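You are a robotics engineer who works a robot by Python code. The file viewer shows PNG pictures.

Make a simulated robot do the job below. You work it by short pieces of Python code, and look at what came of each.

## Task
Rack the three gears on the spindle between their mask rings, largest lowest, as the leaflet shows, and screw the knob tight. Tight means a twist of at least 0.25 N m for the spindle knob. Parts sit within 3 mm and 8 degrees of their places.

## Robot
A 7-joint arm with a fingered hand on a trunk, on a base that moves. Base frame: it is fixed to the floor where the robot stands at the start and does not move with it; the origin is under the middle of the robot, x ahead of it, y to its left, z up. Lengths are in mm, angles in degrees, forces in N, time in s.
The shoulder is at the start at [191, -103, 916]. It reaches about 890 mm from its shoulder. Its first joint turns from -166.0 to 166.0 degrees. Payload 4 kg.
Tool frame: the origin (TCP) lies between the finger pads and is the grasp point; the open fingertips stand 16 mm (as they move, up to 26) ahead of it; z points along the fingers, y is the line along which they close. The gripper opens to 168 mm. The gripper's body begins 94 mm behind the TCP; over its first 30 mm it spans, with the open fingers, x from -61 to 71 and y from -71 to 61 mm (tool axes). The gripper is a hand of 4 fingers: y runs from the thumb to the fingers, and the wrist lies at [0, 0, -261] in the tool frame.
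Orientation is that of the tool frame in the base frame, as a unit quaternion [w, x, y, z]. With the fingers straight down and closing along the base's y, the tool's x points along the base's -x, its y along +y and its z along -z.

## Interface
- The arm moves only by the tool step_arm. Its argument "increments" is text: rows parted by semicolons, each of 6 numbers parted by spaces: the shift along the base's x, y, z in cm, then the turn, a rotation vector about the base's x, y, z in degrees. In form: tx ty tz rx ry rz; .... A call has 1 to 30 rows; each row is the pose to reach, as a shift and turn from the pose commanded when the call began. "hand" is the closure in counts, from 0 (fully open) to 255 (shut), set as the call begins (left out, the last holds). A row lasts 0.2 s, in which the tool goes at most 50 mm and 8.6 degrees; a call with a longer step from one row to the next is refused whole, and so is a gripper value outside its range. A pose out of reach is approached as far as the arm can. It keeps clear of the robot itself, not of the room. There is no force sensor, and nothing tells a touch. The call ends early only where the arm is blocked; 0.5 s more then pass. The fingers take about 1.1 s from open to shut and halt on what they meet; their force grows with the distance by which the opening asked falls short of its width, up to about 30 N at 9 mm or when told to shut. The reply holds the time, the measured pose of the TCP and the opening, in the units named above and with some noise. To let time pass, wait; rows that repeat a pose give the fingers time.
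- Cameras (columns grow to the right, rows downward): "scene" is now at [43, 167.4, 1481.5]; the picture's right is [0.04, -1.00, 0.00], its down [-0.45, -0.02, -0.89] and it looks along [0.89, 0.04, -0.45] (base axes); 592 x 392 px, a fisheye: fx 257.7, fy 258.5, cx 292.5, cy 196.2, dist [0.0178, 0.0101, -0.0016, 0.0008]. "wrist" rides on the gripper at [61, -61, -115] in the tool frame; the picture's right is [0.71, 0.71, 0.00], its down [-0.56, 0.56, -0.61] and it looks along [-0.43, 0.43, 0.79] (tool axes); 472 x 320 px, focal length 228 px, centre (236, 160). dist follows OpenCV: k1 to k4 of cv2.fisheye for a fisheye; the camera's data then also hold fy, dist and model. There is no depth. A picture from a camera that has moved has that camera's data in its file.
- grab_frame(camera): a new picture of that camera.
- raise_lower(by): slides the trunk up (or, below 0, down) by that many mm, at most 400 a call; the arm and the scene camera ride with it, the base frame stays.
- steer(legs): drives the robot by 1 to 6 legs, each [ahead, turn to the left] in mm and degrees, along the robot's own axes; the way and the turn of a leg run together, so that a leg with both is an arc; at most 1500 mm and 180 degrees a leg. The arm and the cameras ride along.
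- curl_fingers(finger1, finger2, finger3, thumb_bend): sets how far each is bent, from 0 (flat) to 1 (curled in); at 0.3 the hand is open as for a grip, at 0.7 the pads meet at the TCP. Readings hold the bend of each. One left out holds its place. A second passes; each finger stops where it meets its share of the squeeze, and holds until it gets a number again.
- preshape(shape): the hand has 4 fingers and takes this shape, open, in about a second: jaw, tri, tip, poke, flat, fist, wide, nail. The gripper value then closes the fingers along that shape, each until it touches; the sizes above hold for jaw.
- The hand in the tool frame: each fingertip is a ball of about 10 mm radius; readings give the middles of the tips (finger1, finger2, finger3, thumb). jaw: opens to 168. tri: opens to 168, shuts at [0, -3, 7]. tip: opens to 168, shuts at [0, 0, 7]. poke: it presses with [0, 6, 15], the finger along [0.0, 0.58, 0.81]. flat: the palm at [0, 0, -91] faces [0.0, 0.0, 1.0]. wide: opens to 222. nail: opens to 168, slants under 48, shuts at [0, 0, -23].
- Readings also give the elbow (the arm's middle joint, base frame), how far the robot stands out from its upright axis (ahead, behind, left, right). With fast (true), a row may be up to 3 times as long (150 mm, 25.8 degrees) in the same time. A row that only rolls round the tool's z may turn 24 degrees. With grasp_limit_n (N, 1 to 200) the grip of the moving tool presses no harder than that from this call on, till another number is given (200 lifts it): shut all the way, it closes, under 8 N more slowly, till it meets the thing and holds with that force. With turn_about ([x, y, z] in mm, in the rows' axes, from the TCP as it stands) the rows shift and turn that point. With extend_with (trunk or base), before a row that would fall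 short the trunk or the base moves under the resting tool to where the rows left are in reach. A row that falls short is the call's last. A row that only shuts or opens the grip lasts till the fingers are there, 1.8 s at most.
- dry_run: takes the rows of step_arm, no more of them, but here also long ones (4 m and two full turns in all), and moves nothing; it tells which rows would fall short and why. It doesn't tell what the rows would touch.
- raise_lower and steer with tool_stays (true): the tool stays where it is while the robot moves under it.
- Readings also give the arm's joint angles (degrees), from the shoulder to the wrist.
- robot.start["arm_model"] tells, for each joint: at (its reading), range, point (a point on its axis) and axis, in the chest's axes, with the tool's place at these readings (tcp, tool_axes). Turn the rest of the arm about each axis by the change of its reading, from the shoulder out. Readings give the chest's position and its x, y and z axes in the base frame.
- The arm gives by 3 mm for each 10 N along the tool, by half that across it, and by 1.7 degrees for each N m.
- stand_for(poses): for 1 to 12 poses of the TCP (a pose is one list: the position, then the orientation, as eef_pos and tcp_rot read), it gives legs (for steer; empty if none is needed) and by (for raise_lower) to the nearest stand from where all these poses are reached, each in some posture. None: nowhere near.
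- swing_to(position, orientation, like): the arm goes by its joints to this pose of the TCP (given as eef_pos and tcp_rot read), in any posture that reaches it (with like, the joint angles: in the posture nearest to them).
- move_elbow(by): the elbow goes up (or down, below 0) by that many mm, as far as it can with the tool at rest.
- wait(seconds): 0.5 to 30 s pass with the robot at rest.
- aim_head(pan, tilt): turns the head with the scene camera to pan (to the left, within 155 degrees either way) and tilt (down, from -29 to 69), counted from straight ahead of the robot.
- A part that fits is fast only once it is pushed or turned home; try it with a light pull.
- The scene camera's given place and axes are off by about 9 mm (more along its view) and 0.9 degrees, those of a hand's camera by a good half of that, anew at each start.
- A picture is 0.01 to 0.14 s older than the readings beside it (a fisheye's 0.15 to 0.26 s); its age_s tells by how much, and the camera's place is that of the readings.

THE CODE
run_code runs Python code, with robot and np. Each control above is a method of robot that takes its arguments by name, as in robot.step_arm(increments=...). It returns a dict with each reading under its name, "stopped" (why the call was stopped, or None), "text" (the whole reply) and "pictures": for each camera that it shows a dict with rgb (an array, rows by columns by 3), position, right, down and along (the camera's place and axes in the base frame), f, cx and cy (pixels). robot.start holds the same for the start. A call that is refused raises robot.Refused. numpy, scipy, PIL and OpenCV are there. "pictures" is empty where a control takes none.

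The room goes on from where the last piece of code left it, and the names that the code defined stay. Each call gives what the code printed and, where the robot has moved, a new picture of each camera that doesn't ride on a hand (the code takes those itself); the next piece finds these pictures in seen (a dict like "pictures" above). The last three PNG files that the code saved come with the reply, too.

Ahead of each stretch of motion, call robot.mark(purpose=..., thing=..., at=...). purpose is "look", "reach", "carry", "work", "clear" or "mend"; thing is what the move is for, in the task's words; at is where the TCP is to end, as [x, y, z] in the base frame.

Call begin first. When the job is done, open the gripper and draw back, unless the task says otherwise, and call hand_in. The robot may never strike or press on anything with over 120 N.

Request:
begin()

```text
The code runs in /workdir/runs/start0.
time: 0.0
eef_pos: [507.5, -74.8, 987.2]
tcp_rot: [0.0, 0.0, 1.0, 0.0]
width: 168.0
shape: jaw
bend: [0.3, 0.3, 0.3, 0.3]
fingertips: [[93.3, 0.3, 7.3], [-0.2, 93.5, 6.8], [-92.3, -0.1, 7.0], [-0.3, -92.2, 6.6]]
joint angles: [38.2, -43.1, -1.2, 100.2, -0.1, 80.9, -84.9]
elbow: [224.0, -99.5, 1259.5]
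trunk travel left (down, up): [-479.0, 111.0]
robot x, y, heading: [0.8, 3.1, 0.0]
stands out: [613.0, 255.0, 267.0, 267.0]
chest position: [-0.3, -0.4, 995.2]
chest axes: [[1.0, 0.0, 0.0], [0.0, 1.0, 0.0], [0.0, 0.0, 1.0]]
head pan, tilt: [2.4, 26.6]
at 0 s; pictures: scene
```

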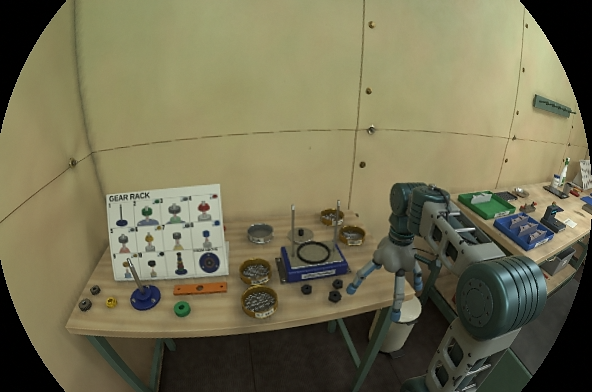

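```python
from PIL import Image
import cv2, json
print(robot.start.keys())
for k,v in robot.start.items():
    if k not in('pictures',): print(k, v)
p=robot.start['pictures']['scene']
print({k:v for k,v in p.items() if k!='rgb'})
def crop(p,x0,y0,x1,y1,s,name):
    im=Image.fromarray(p['rgb'][y0:y1,x0:x1]).resize(((x1-x0)*s,(y1-y0)*s),Image.BICUBIC); im.save(name)
crop(p,60,170,260,350,6,'a.png')
crop(p,220,180,420,340,6,'b.png')
```

```text
dict_keys(['stopped', 'text', 'time', 'eef_pos', 'tcp_rot', 'width', 'shape', 'bend', 'fingertips', 'joint angles', 'elbow', 'trunk travel left (down, up)', 'robot x, y, heading', 'stands out', 'chest position', 'chest axes', 'head pan, tilt', 'pictures', 'arm_model'])
stopped None
text time: 0.0
eef_pos: [507.5, -74.8, 987.2]
tcp_rot: [0.0, 0.0, 1.0, 0.0]
width: 168.0
shape: jaw
bend: [0.3, 0.3, 0.3, 0.3]
fingertips: [[93.3, 0.3, 7.3], [-0.2, 93.5, 6.8], [-92.3, -0.1, 7.0], [-0.3, -92.2, 6.6]]
joint angles: [38.2, -43.1, -1.2, 100.2, -0.1, 80.9, -84.9]
elbow: [224.0, -99.5, 1259.5]
trunk travel left (down, up): [-479.0, 111.0]
robot x, y, heading: [0.8, 3.1, 0.0]
stands out: [613.0, 255.0, 267.0, 267.0]
chest position: [-0.3, -0.4, 995.2]
chest axes: [[1.0, 0.0, 0.0], [0.0, 1.0, 0.0], [0.0, 0.0, 1.0]]
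head pan, tilt: [2.4, 26.6]
time 0.0
eef_pos [507.5, -74.8, 987.2]
tcp_rot [0.0, 0.0, 1.0, 0.0]
width 168.0
shape jaw
bend [0.3, 0.3, 0.3, 0.3]
fingertips [[93.3, 0.3, 7.3], [-0.2, 93.5, 6.8], [-92.3, -0.1, 7.0], [-0.3, -92.2, 6.6]]
joint angles [38.2, -43.1, -1.2, 100.2, -0.1, 80.9, -84.9]
elbow [224.0, -99.5, 1259.5]
trunk travel left (down, up) [-479.0, 111.0]
robot x, y, heading [0.8, 3.1, 0.0]
stands out [613.0, 255.0, 267.0, 267.0]
chest position [-0.3, -0.4, 995.2]
chest axes [[1.0, 0.0, 0.0], [0.0, 1.0, 0.0], [0.0, 0.0, 1.0]]
head pan, tilt [2.4, 26.6]
arm_model {'at': [38.16, -43.1, -1.15, 100.22, -0.12, 80.93, -84.94], 'range': [[-164.0, 164.0], [-135.0, 135.0], [-84.0, 118.0], [2.0, 147.0], [-84.0, 84.0], [-115.0, 115.0], [-172.0, 172.0]], 'point': [[60.0, 0.0, -159.7], [190.5, -102.6, -79.7], [190.5, -102.6, 0.1], [221.0, -99.9, 263.0], [434.8, -81.5, 265.2], [508.5, -75.0, 253.4], [508.5, -74.9, 183.4]], 'axis': [[0.0, 0.0, -1.0], [0.0, 0.0, -1.0], [-0.0861, 0.9963, 0.0], [-0.0861, 0.9963, 0.0], [-0.157, -0.0136, -0.9875], [-0.0881, 0.9961, 0.0003], [0.0, 0.0003, -1.0]], 'slides': [False, False, False, False, False, False, False], 'tcp': [508.5, -74.9, -7.4], 'tool_axes': [[-1.0, 0.0, 0.0], [0.0, 1.0, 0.0003], [0.0, 0.0003, -1.0]]}
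{'position': array([  43. ,  167.4, 1481.5]), 'right': array([ 0.0425, -0.9991,  0.    ]), 'down': array([-0.4469, -0.019 , -0.8944]), 'along': array([ 0.8936,  0.038 , -0.4473]), 'f': 257.7, 'cx': 292.5, 'cy': 196.2, 'fy': 258.5, 'dist': array([ 0.0178,  0.0101, -0.0016,  0.0008]), 'model': 'fisheye', 'age_s': 0.249}
at 0 s; pictures: a.png, b.png
```

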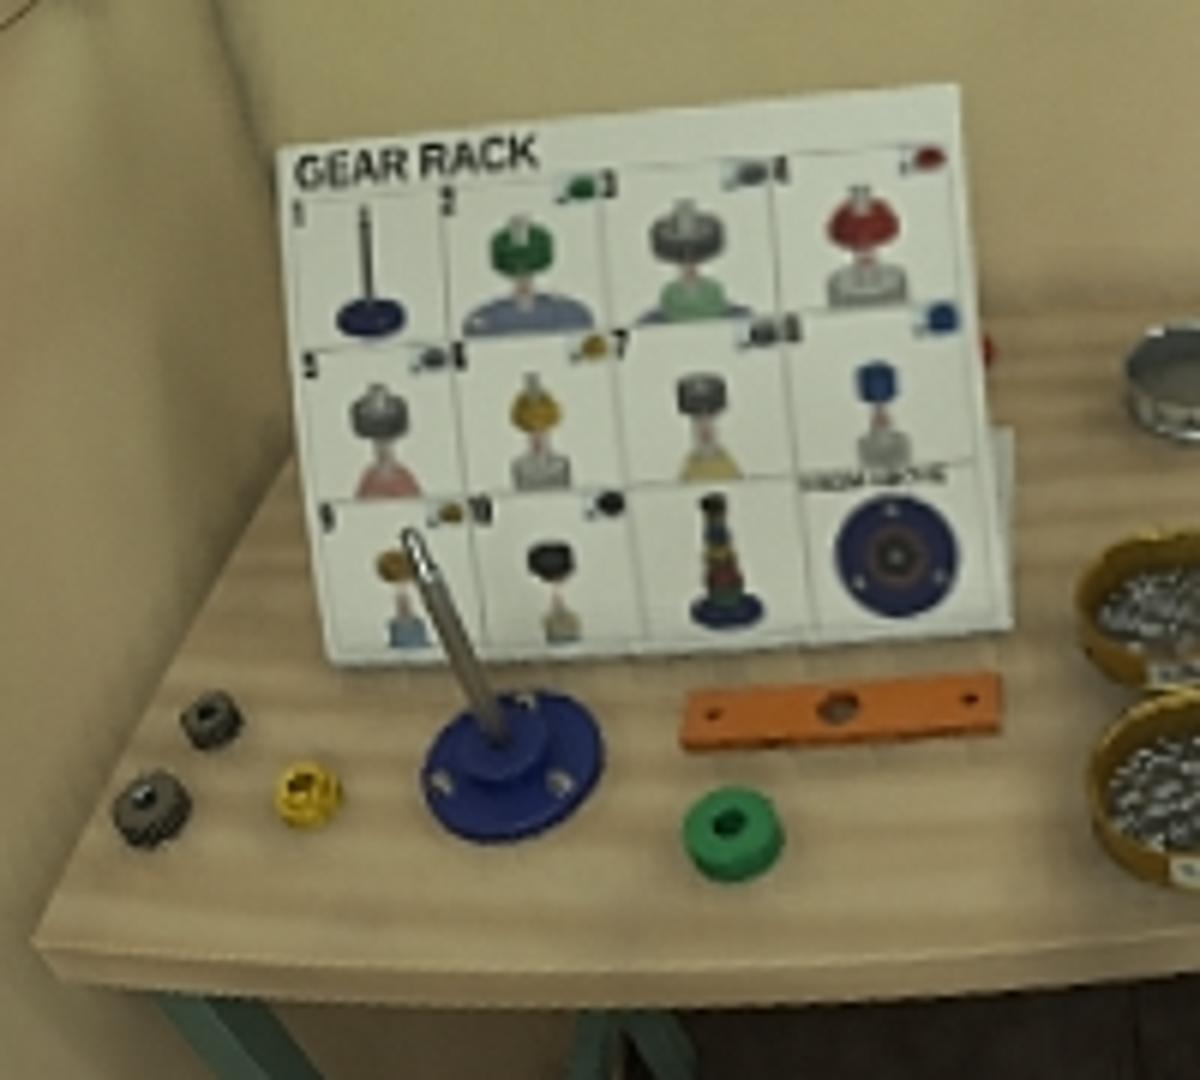

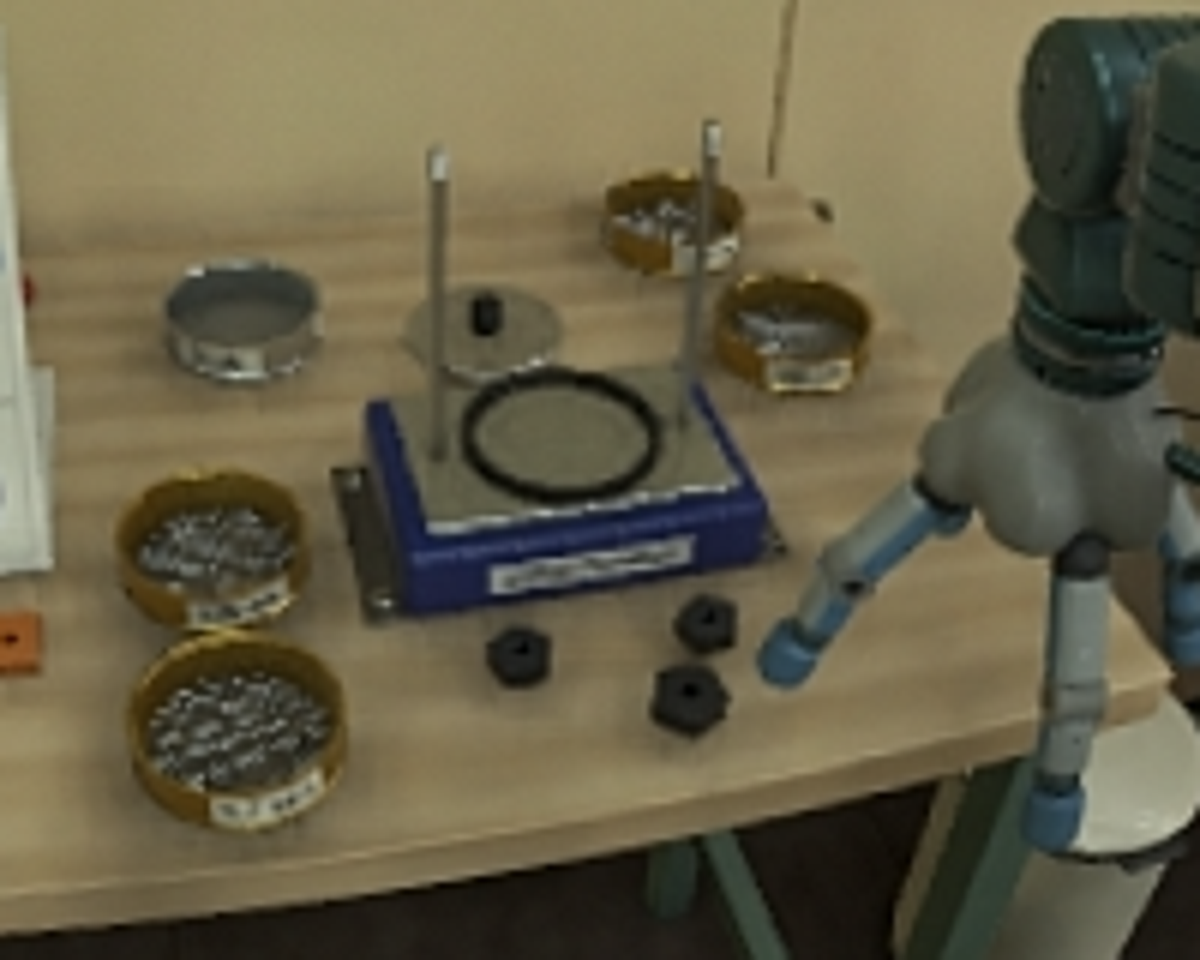

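```python
import pickle, os
def grab(cam,n=1):
    ps=[robot.grab_frame(camera=cam)['pictures'][cam] for i in range(n)]
    p=dict(ps[-1]); p['rgbf']=np.mean([q['rgb'].astype(np.float32) for q in ps],0); p['rgb']=np.clip(p['rgbf']+0.5,0,255).astype(np.uint8)
    for k in ('position','right','down','along'): p[k]=np.mean([q[k] for q in ps],0)
    return p
def ray(p,u,v):
    if p.get('model')=='fisheye':
        K=np.array([[p['f'],0,p['cx']],[0,p['fy'],p['cy']],[0,0,1.]])
        x=(u-p['cx'])/p['f']; y=(v-p['cy'])/p['fy']; td=np.hypot(x,y); t=td; k=p['dist']
        for i in range(20):
            t=td/(1+k[0]*t**2+k[1]*t**4+k[2]*t**6+k[3]*t**8)
        d=np.array([x/td*np.sin(t),y/td*np.sin(t),np.cos(t)])
    else:
        d=np.array([(u-p['cx'])/p['f'],(v-p['cy'])/p['f'],1.]); d/=np.linalg.norm(d)
    return d[0]*np.array(p['right'])+d[1]*np.array(p['down'])+d[2]*np.array(p['along'])
def proj(p,X):
    X=np.atleast_2d(np.array(X,float))-p['position']
    c=np.stack([X@p['right'],X@p['down'],X@p['along']],1)
    if p.get('model')=='fisheye':
        r=np.hypot(c[:,0],c[:,1]); t=np.arctan2(r,c[:,2]); k=p['dist']
        td=t*(1+k[0]*t**2+k[1]*t**4+k[2]*t**6+k[3]*t**8)
        return np.stack([p['cx']+p['f']*td*c[:,0]/r,p['cy']+p['fy']*td*c[:,1]/r],1)
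    return np.stack([p['cx']+p['f']*c[:,0]/c[:,2],p['cy']+p['f']*c[:,1]/c[:,2]],1)
def onz(p,u,v,z):
    d=ray(p,u,v); return p['position']+d*(z-p['position'][2])/d[2]
def tri(obs):
    A=np.zeros((3,3));b=np.zeros(3)
    for p,u,v in obs:
        d=ray(p,u,v); M=np.eye(3)-np.outer(d,d); A+=M;b+=M@p['position']
    X=np.linalg.solve(A,b)
    return X,[np.round(proj(p,X)[0]-[u,v],1) for p,u,v in obs]
def crop(p,x0,y0,x1,y1,s,name):
    im=Image.fromarray(p['rgb'][y0:y1,x0:x1]).resize(((x1-x0)*s,(y1-y0)*s),Image.LANCZOS); im.save(name)
S0=grab('scene',8)
W0=grab('wrist',3)
print({k:v for k,v in W0.items() if 'rgb' not in k})
crop(S0,100,178,235,288,9,'a.png')
crop(W0,0,0,472,320,3,'b.png')
crop(S0,400,140,592,300,6,'c.png')
```

```text
{'position': array([ 448.4, -134.2, 1102.6]), 'right': array([-7.067e-01,  7.075e-01, -6.000e-04]), 'down': array([0.5581, 0.558 , 0.6141]), 'along': array([ 0.4348,  0.4337, -0.7893]), 'f': 228.2, 'cx': 236.0, 'cy': 160.0, 'age_s': 0.104}
at 0 s; pictures: a.png, b.png, c.png
```

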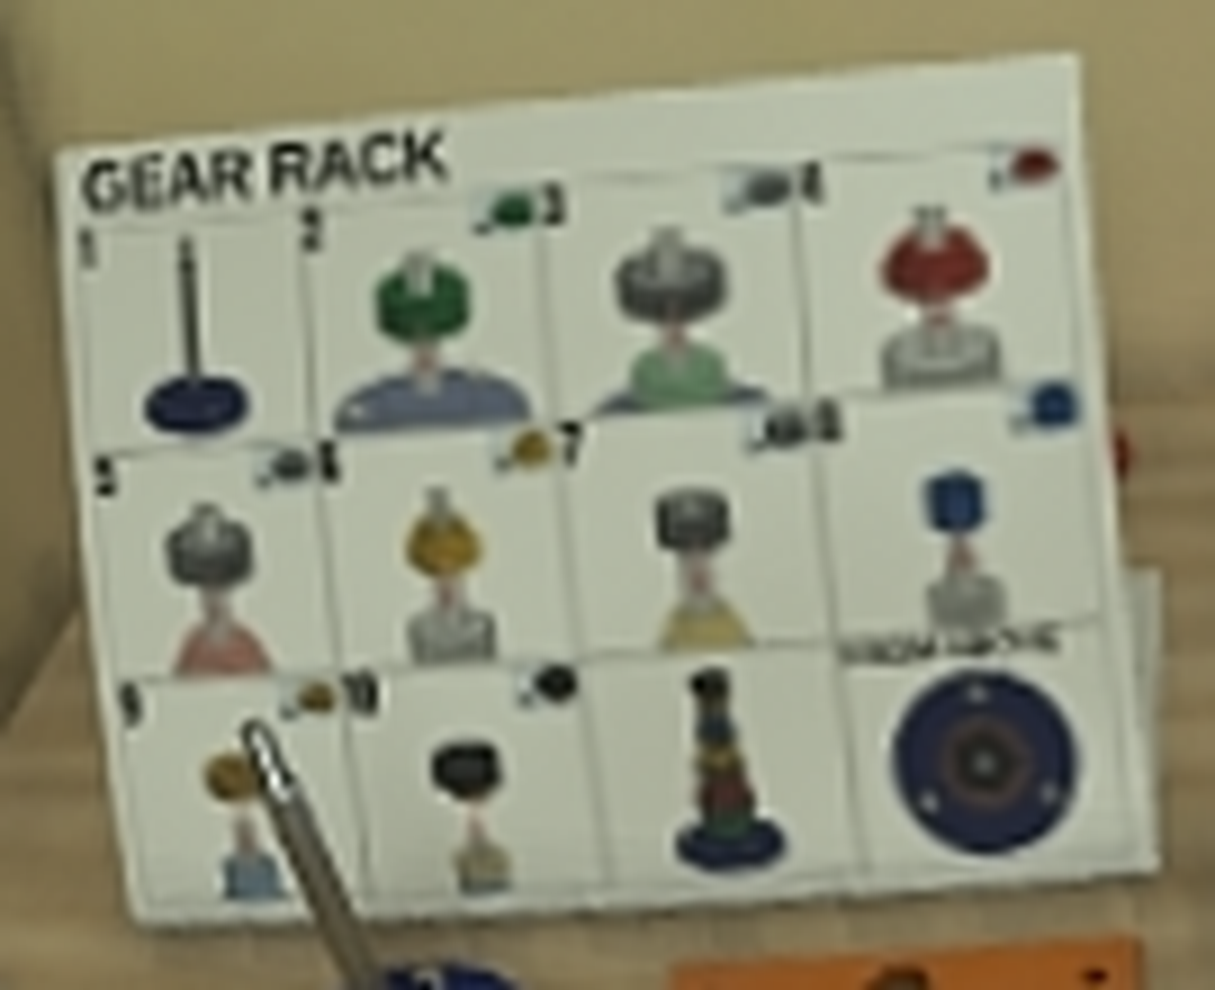

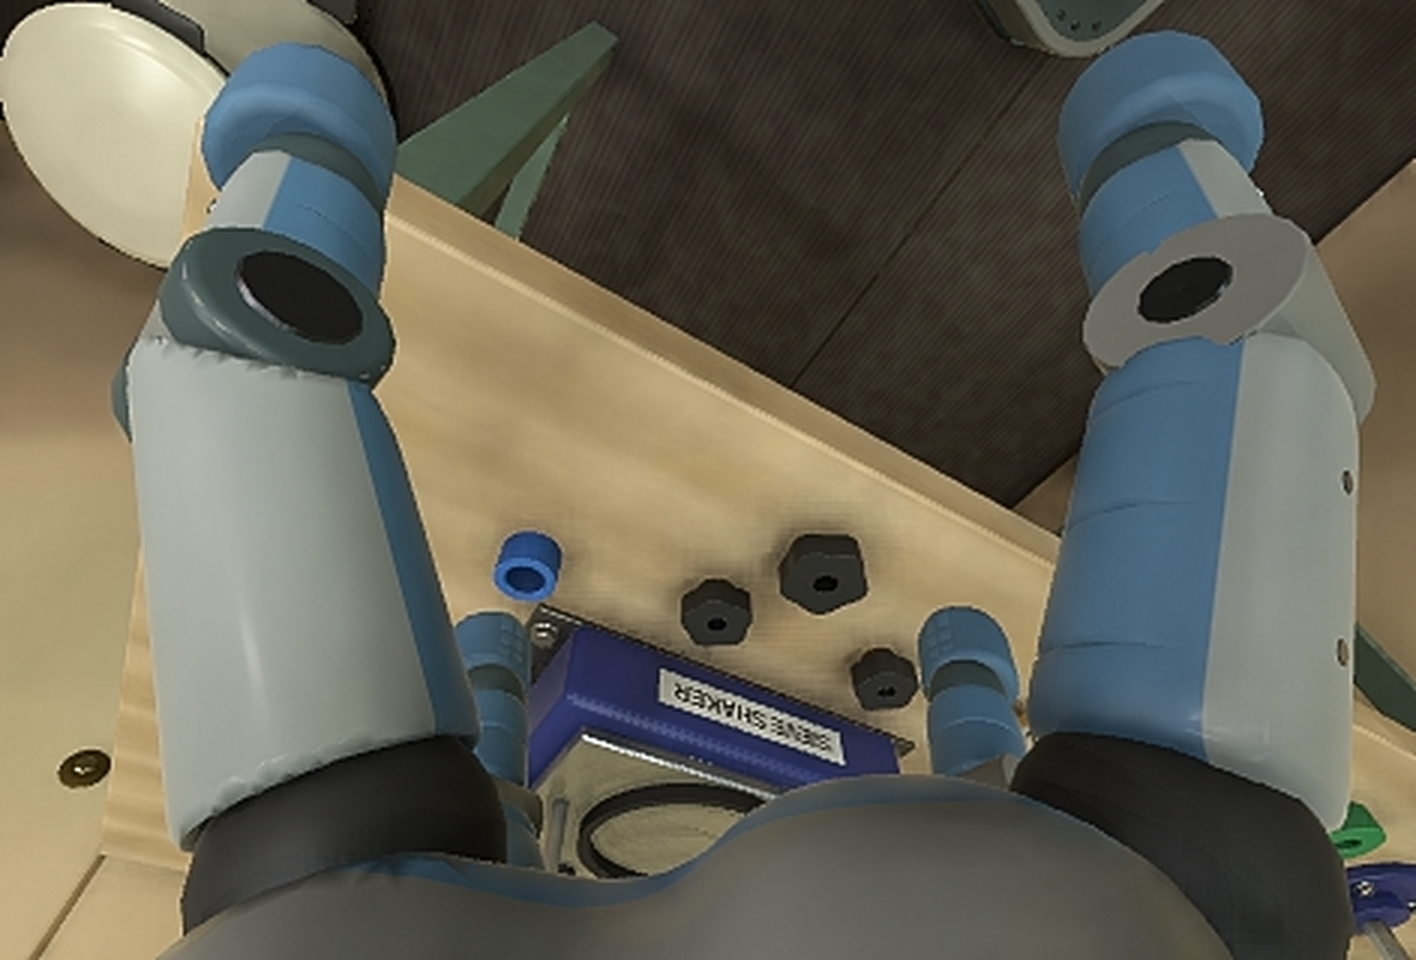

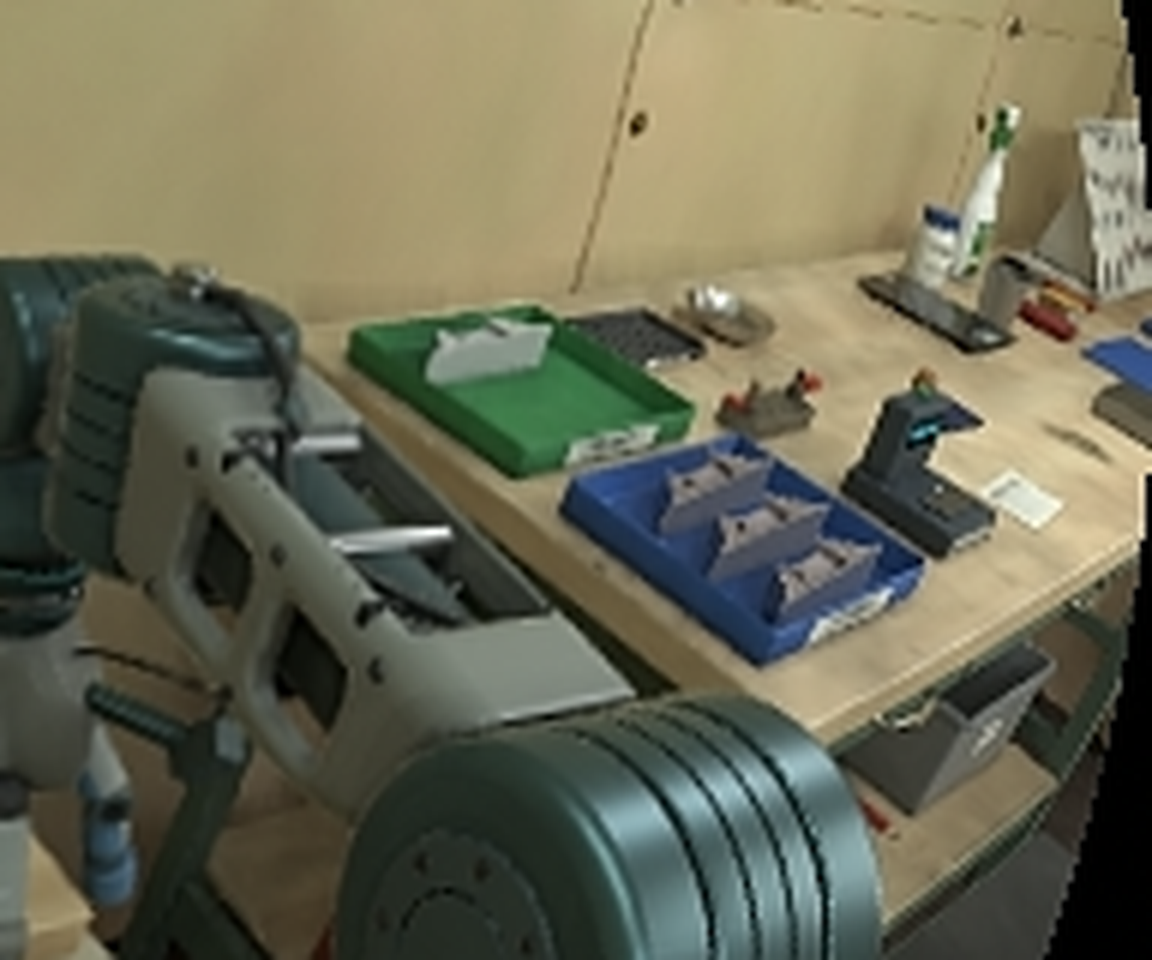

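```python
for nm,(a,b) in {'A':((690,690),(825,582)),'B':((708,612),(716,624)),'C':((519,648),(886,691))}.items():
    print(nm,tri([(S0,220+a[0]/6,180+a[1]/6),(W0,b[0]/3,b[1]/3)]))
print('screw', tri([(S0,220+775/6,180+540/6),(W0,543/3,632/3)]))
print('green', tri([(S0,60+730/6,170+822/6),(W0,1352/3,843/3)]))
crop(S0,60,260,230,345,8,'a.png')
crop(S0,220,190,390,330,8,'b.png')
crop(W0,140,160,330,260,7,'c.png')
```

```text
A (array([570.76147843,  61.83707373, 888.25031684]), [array([-0. ,  0.1]), array([-0.1,  0.2])])
B (array([625.7514915 ,  47.6170133 , 888.46247126]), [array([-0. ,  0.2]), array([-0.3,  0.4])])
C (array([599.70004491, 147.94387136, 888.14309599]), [array([-0.,  0.]), array([-0.1,  0. ])])
screw (array([ 7.00046832e+02, -8.33871208e-02,  8.75060866e+02]), [array([-0. , -0.5]), array([ 0.6, -1. ])])
green (array([480.77987081, 512.57937007, 889.05389814]), [array([0.1, 0.8]), array([-0.4,  1.1])])
at 0 s; pictures: a.png, b.png, c.png
```

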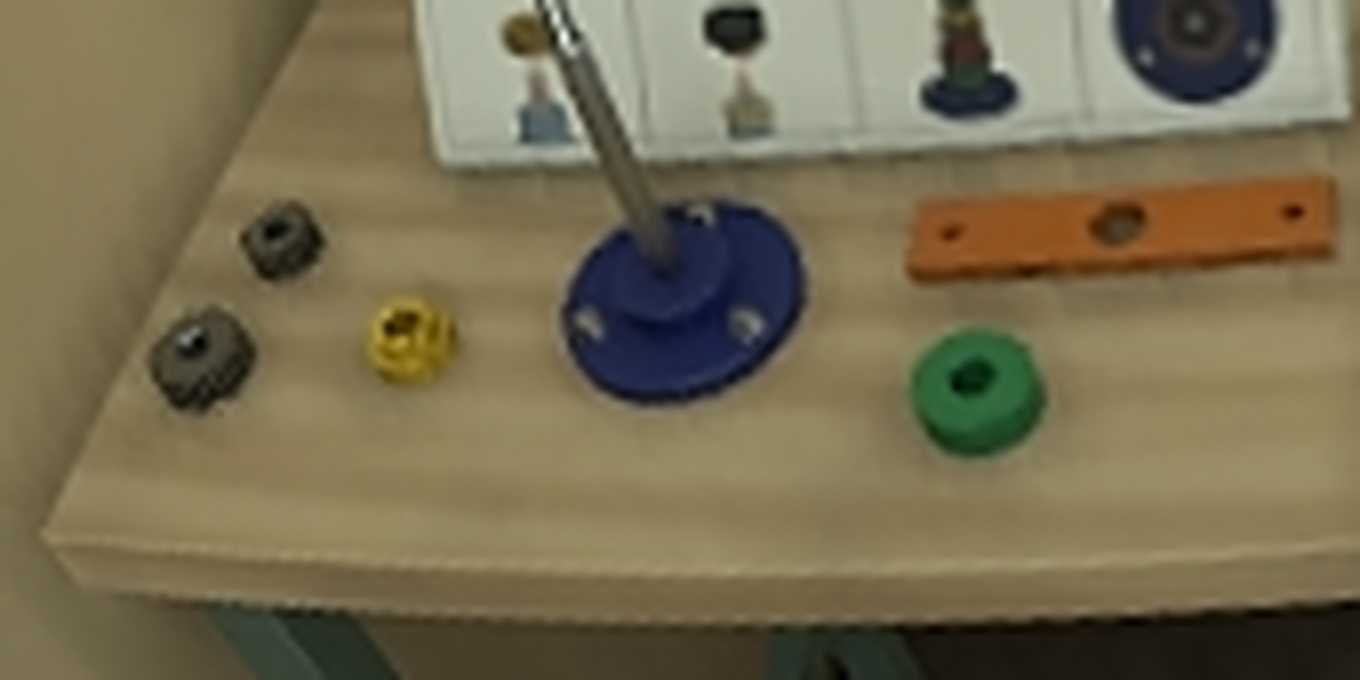

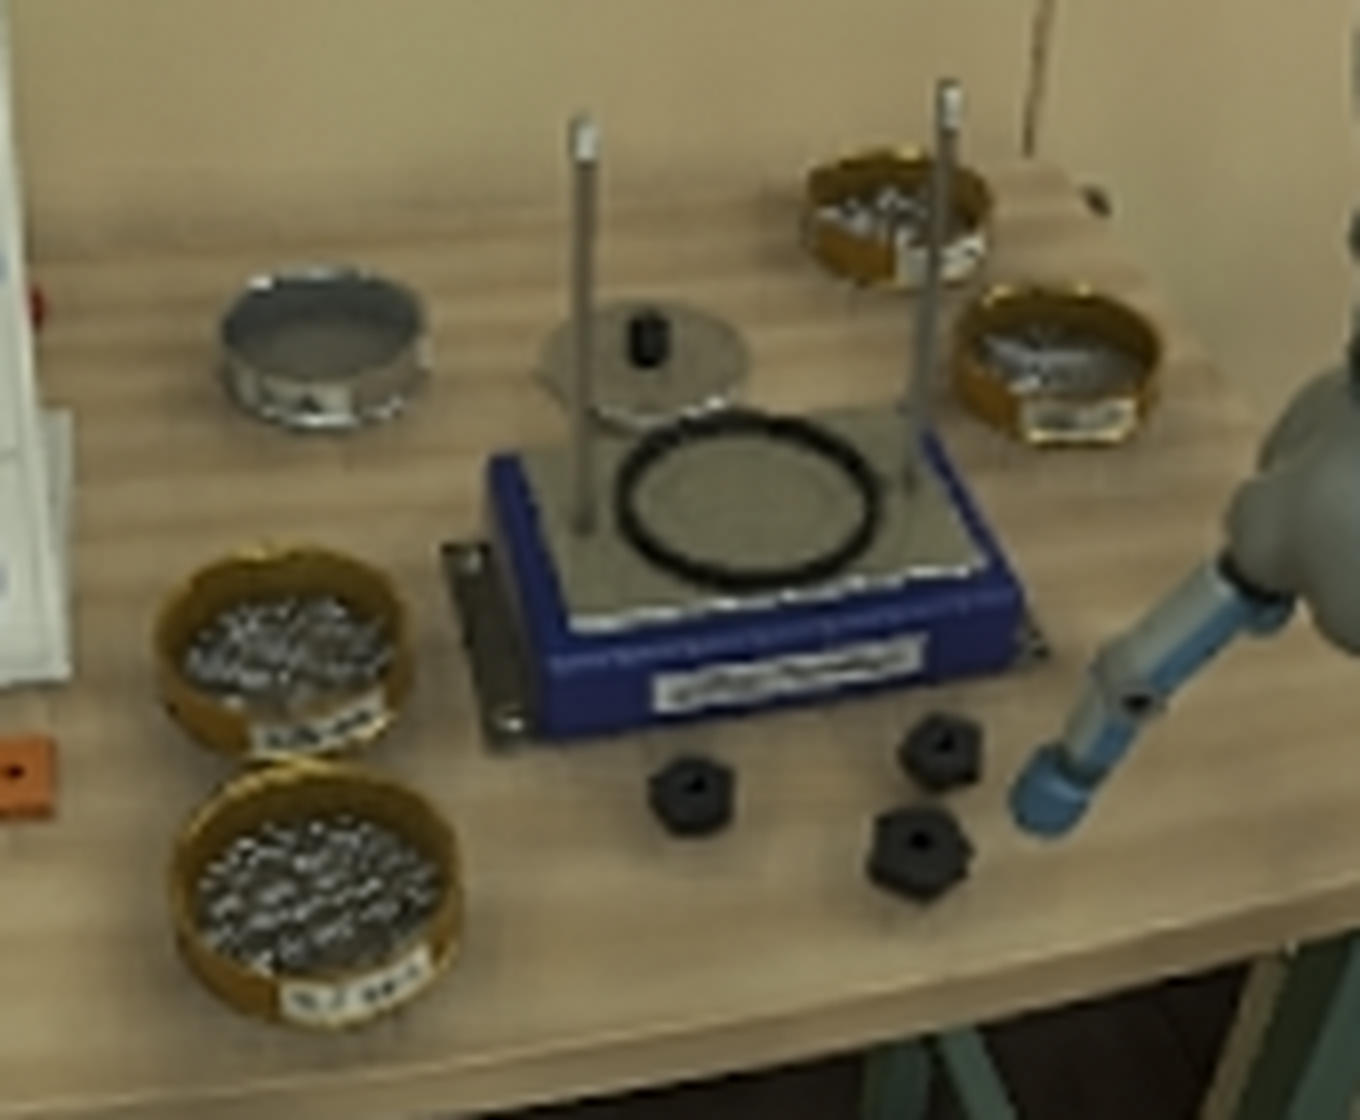

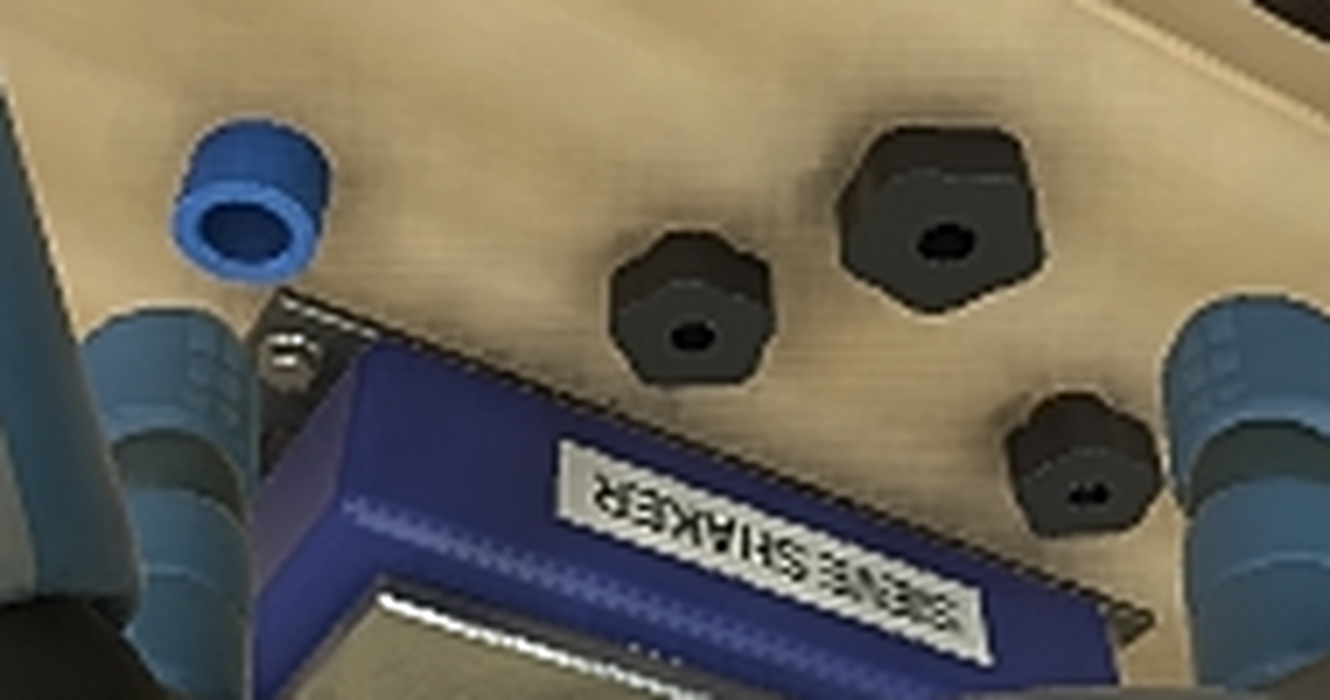

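```python
from PIL import ImageDraw
def topview(p,z,xr,yr,res,name,grid=100):
    xs=np.arange(xr[1],xr[0],-res); ys=np.arange(yr[1],yr[0],-res)
    Y,X=np.meshgrid(ys,xs); P=np.stack([X.ravel(),Y.ravel(),np.full(X.size,z)],1)
    uv=proj(p,P).astype(np.float32)-0.5
    im=cv2.remap(p['rgb'],uv[:,0].reshape(X.shape),uv[:,1].reshape(X.shape),cv2.INTER_CUBIC)
    im=Image.fromarray(im); d=ImageDraw.Draw(im)
    for x in range(int(np.ceil(xr[0]/grid)*grid),int(xr[1]),grid):
        r=(xr[1]-x)/res; d.line([(0,r),(8,r)],fill='red'); d.text((10,r-5),str(x),fill='red')
        for y in range(int(np.ceil(yr[0]/grid)*grid),int(yr[1]),grid):
            c=(yr[1]-y)/res; d.line([(c-3,r),(c+3,r)],fill='red'); d.line([(c,r-3),(c,r+3)],fill='red')
    for y in range(int(np.ceil(yr[0]/grid)*grid),int(yr[1]),grid):
        c=(yr[1]-y)/res; d.text((c-8,2),str(y),fill='red')
    im.save(name)
topview(S0,866,(200,1250),(-400,1200),1.2,'a.png')
zt=866
for nm,(u,v,z) in {'spindle base':(685,300,zt+8),'hub top':(665,265,zt+28),'gear m':(192,340,zt+22),'gear s':(272,228,zt+22),'yellow':(400,325,zt+22),'green':(970,376,zt+22),'leafL':(440,165,zt),'leafR':(1345,120,zt),'corner':(42,535,zt)}.items():
    print(nm,onz(S0,60+u/8,260+v/8,z).round(1))
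print('blue',onz(W0,140+245/7,160+228/7,888))
print('red',onz(S0,225,228.5,880))
```

```text
spindle base [507.6 662.2 874. ]
hub top [508.  664.1 894. ]
gear m [416.9 873.1 888. ]
gear s [485.7 876.1 888. ]
yellow [453.  774.5 888. ]
green [484.3 515.8 888. ]
leafL [561.  835.9 866. ]
leafR [662.8 414.3 866. ]
corner [315.6 903.  866. ]
blue [663.5746124  -35.01331293 888.        ]
red [925.5874354 493.1455268 880.       ]
at 0 s; pictures: a.png
```

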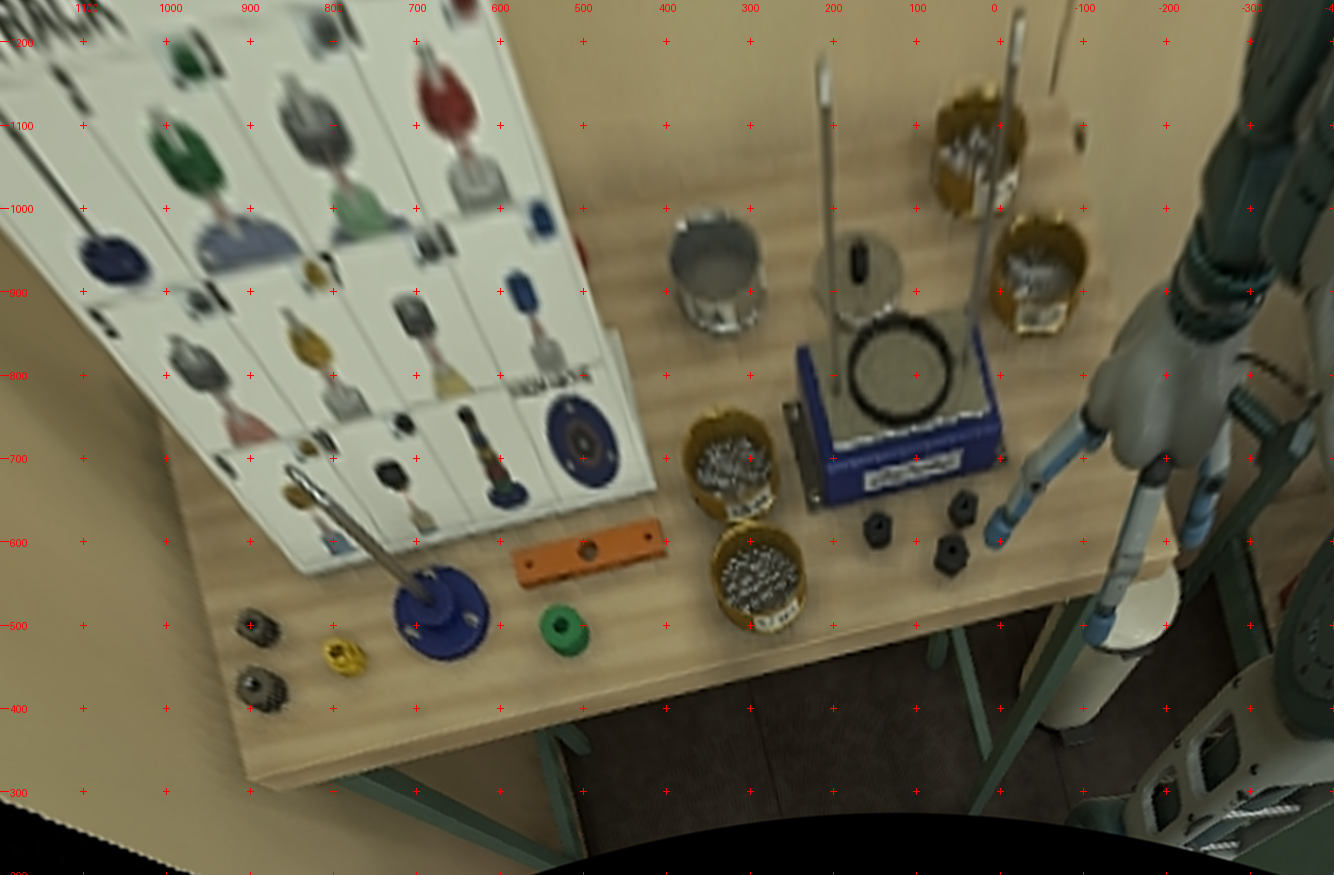

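```python
robot.mark(purpose="look",thing="spindle and the floor before the bench",at=[507,-75,987])
r=robot.aim_head(pan=42,tilt=52)
print(r['text'])
S1=grab('scene',6)
print({k:v for k,v in S1.items() if 'rgb' not in k})
crop(S1,0,0,592,392,2,'a.png')
topview(S1,866,(200,1250),(-400,1200),1.2,'b.png')
topview(S1,0,(-700,1100),(-600,1400),2,'c.png',200)
```

```text
time: 1.5
eef_pos: [507.5, -74.8, 987.2]
tcp_rot: [0.0, 0.0, 1.0, 0.0]
width: 168.0
shape: jaw
bend: [0.3, 0.3, 0.3, 0.3]
fingertips: [[93.3, 0.3, 7.3], [-0.2, 93.5, 6.8], [-92.3, -0.1, 7.0], [-0.3, -92.2, 6.6]]
joint angles: [38.2, -43.1, -1.2, 100.2, -0.1, 80.9, -84.9]
elbow: [224.0, -99.5, 1259.5]
trunk travel left (down, up): [-479.0, 111.0]
robot x, y, heading: [0.8, 3.1, 0.0]
stands out: [613.0, 255.0, 276.0, 267.0]
chest position: [-0.3, -0.4, 995.2]
chest axes: [[1.0, 0.0, 0.0], [0.0, 1.0, 0.0], [0.0, 0.0, 1.0]]
head pan, tilt: [41.9, 51.9]
{'position': array([   1.9,  218.6, 1439.6]), 'right': array([ 0.6681, -0.7441,  0.    ]), 'down': array([-0.5856, -0.5258, -0.6169]), 'along': array([ 0.459 ,  0.4121, -0.7871]), 'f': 257.7, 'cx': 292.5, 'cy': 196.2, 'fy': 258.5, 'dist': array([ 0.0178,  0.0101, -0.0016,  0.0008]), 'model': 'fisheye', 'age_s': 0.24}
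at 1 s; pictures: scene, a.png, b.png, c.png
```

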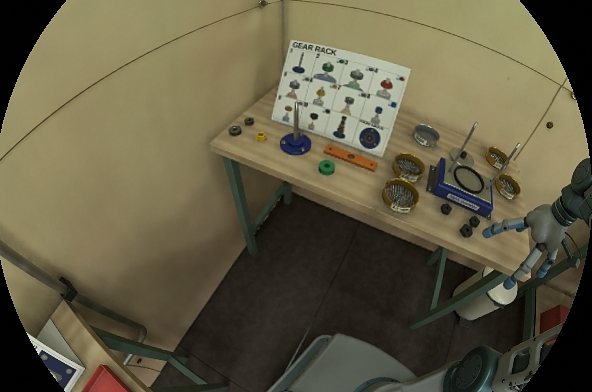

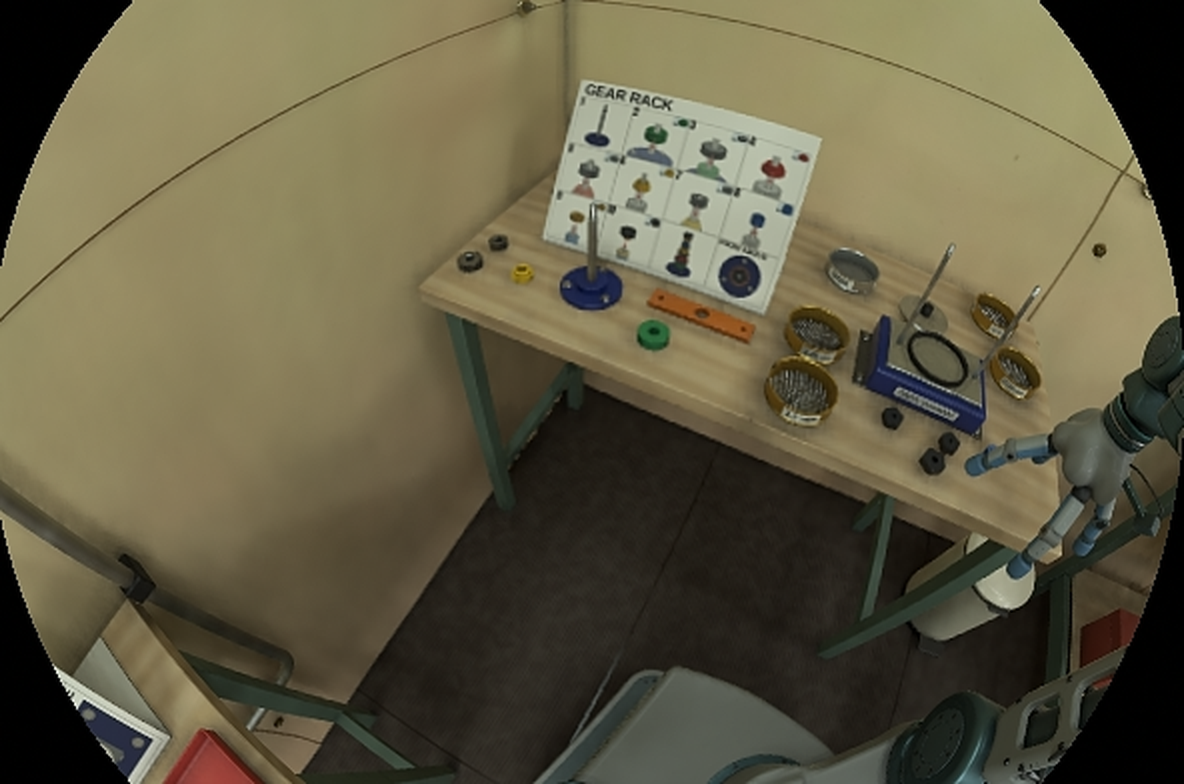

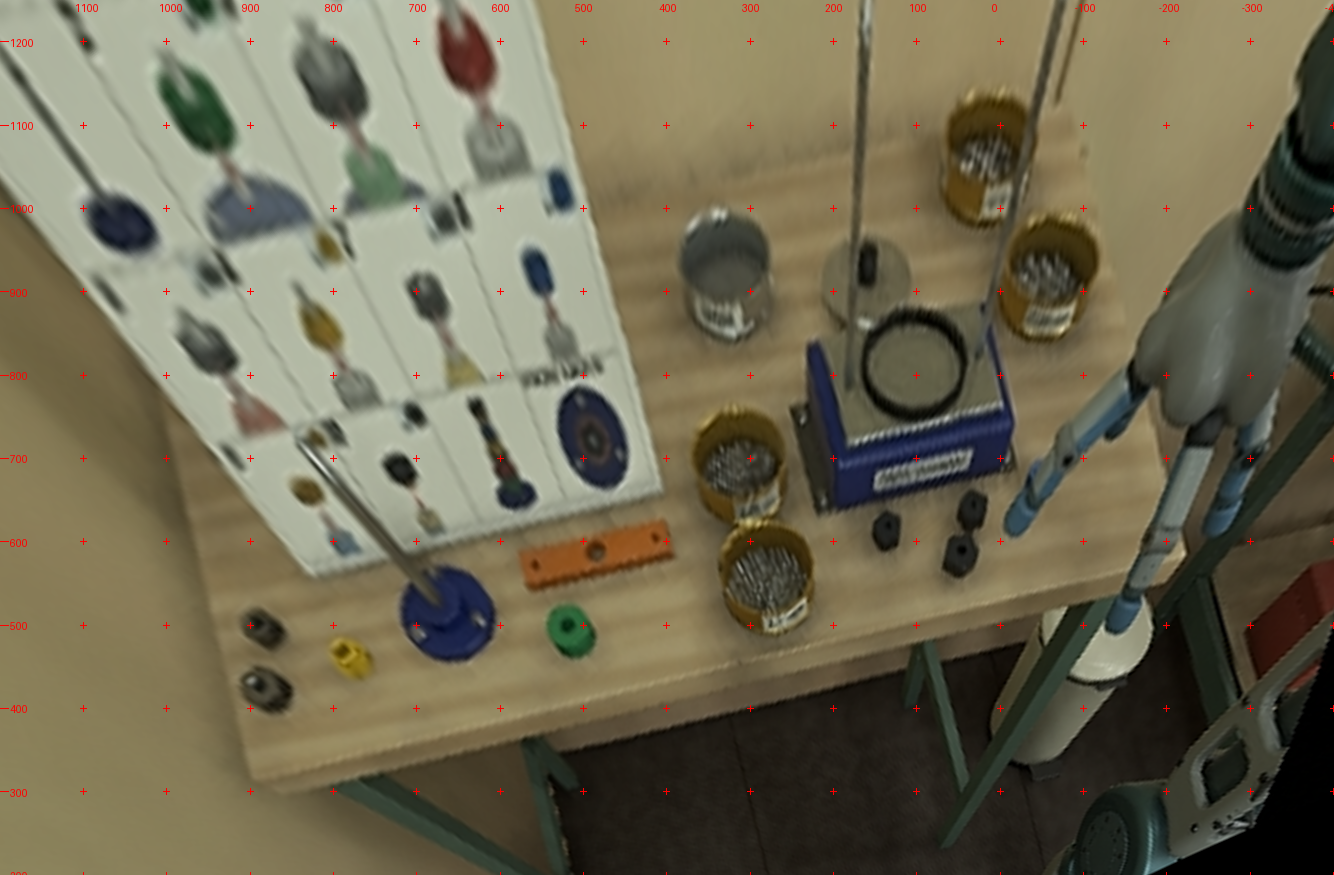

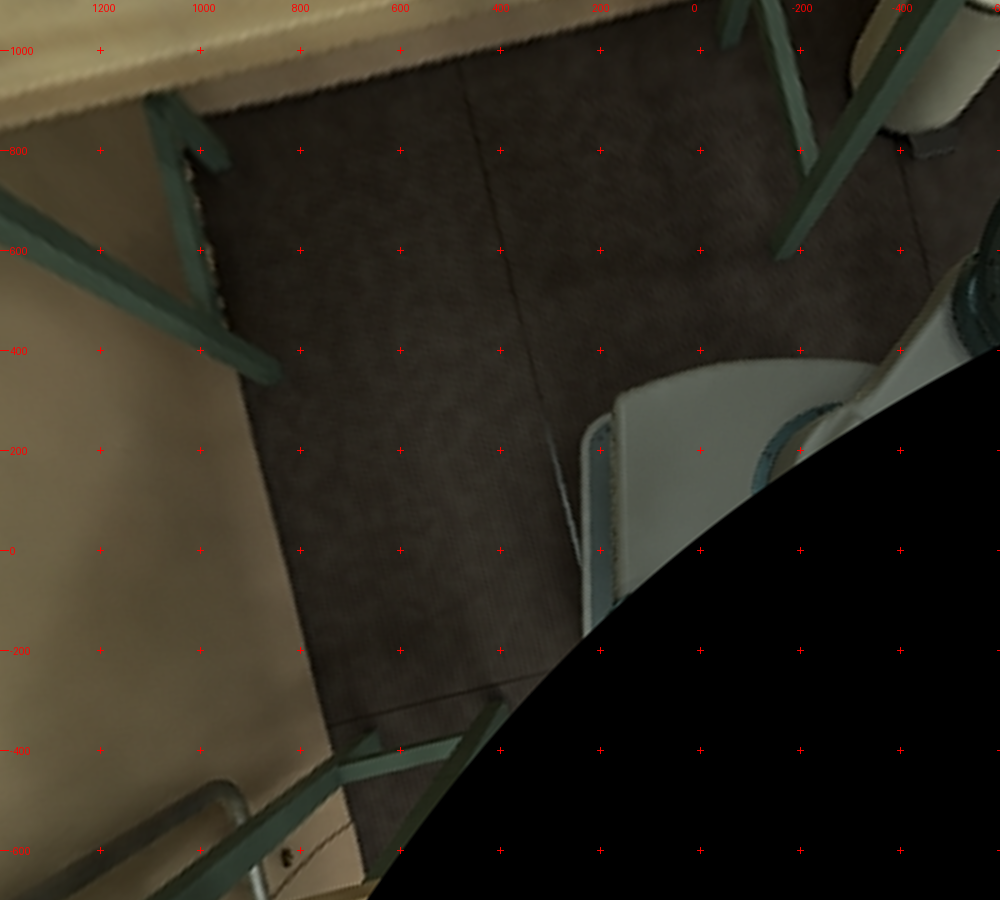

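```python
crop(S1,200,30,440,200,6,'a.png')
crop(S1,0,230,240,392,5,'b.png')
from scipy.optimize import least_squares
# leaflet rectangle from both views
obsL={0:[(60+440/8,260+167/8),(60+1345/8,260+122/8),(100+1080/9,178+52/9),(100+55/9,178+150/9)],
      1:[(543/2,238/2),(768/2,314/2),(822/2,138/2),(582/2,80/2)]}
def leaf(q):
    x,y,a,w,h,t=q; u=np.array([np.cos(a),np.sin(a),0]); v=np.array([-np.sin(a),np.cos(a),0]); up=u*np.sin(t)+np.array([0,0,1])*np.cos(t)
    L=np.array([x,y,868.]); R=L-v*w
    return np.array([L,R,R+up*h,L+up*h])
def res(q):
    P=leaf(q); return np.concatenate([(proj(S,P)-np.array(obsL[i])).ravel() for i,S in enumerate((S0,S1))])
s=least_squares(res,[561,836,0.23,435,300,0.25]); print(s.x,np.degrees(s.x[[2,5]]),s.fun.round(1)); print(leaf(s.x).round())
for nm,(u,v,z) in {'rear corner':(127,600,866),'rear edge':(295,780,866),'wall floor1':(350,700,0),'wall floor2':(492,500,0),'corner':(420,290,866),'right corner':(1060,548,866),'leg L':(508,508,0),'leg R':(826,657,0)}.items():
    print(nm,onz(S1,u/2,v/2,z).round())
```

```text
[5.59861516e+02 8.30411947e+02 2.36246352e-01 4.36250280e+02
 3.10948448e+02 5.22362053e-01] [13.53591889 29.92914103] [ 0.7 -0.2  2.1 -0.3  1.1  0.1  0.9  0.4 -0.5 -0.2 -2.2 -0.2 -0.8 -0.7
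 -0.9 -0.4]
[[ 560.  830.  868.]
 [ 662.  406.  868.]
 [ 813.  443. 1137.]
 [ 711.  867. 1137.]]
rear corner [-367.  750.  866.]
rear edge [-269.  397.  866.]
wall floor1 [-391.  737.    0.]
wall floor2 [332. 904.   0.]
corner [312. 889. 866.]
right corner [ 595. -216.  866.]
leg L [348. 848.   0.]
leg R [ 590. -174.    0.]
at 1 s; pictures: a.png, b.png
```

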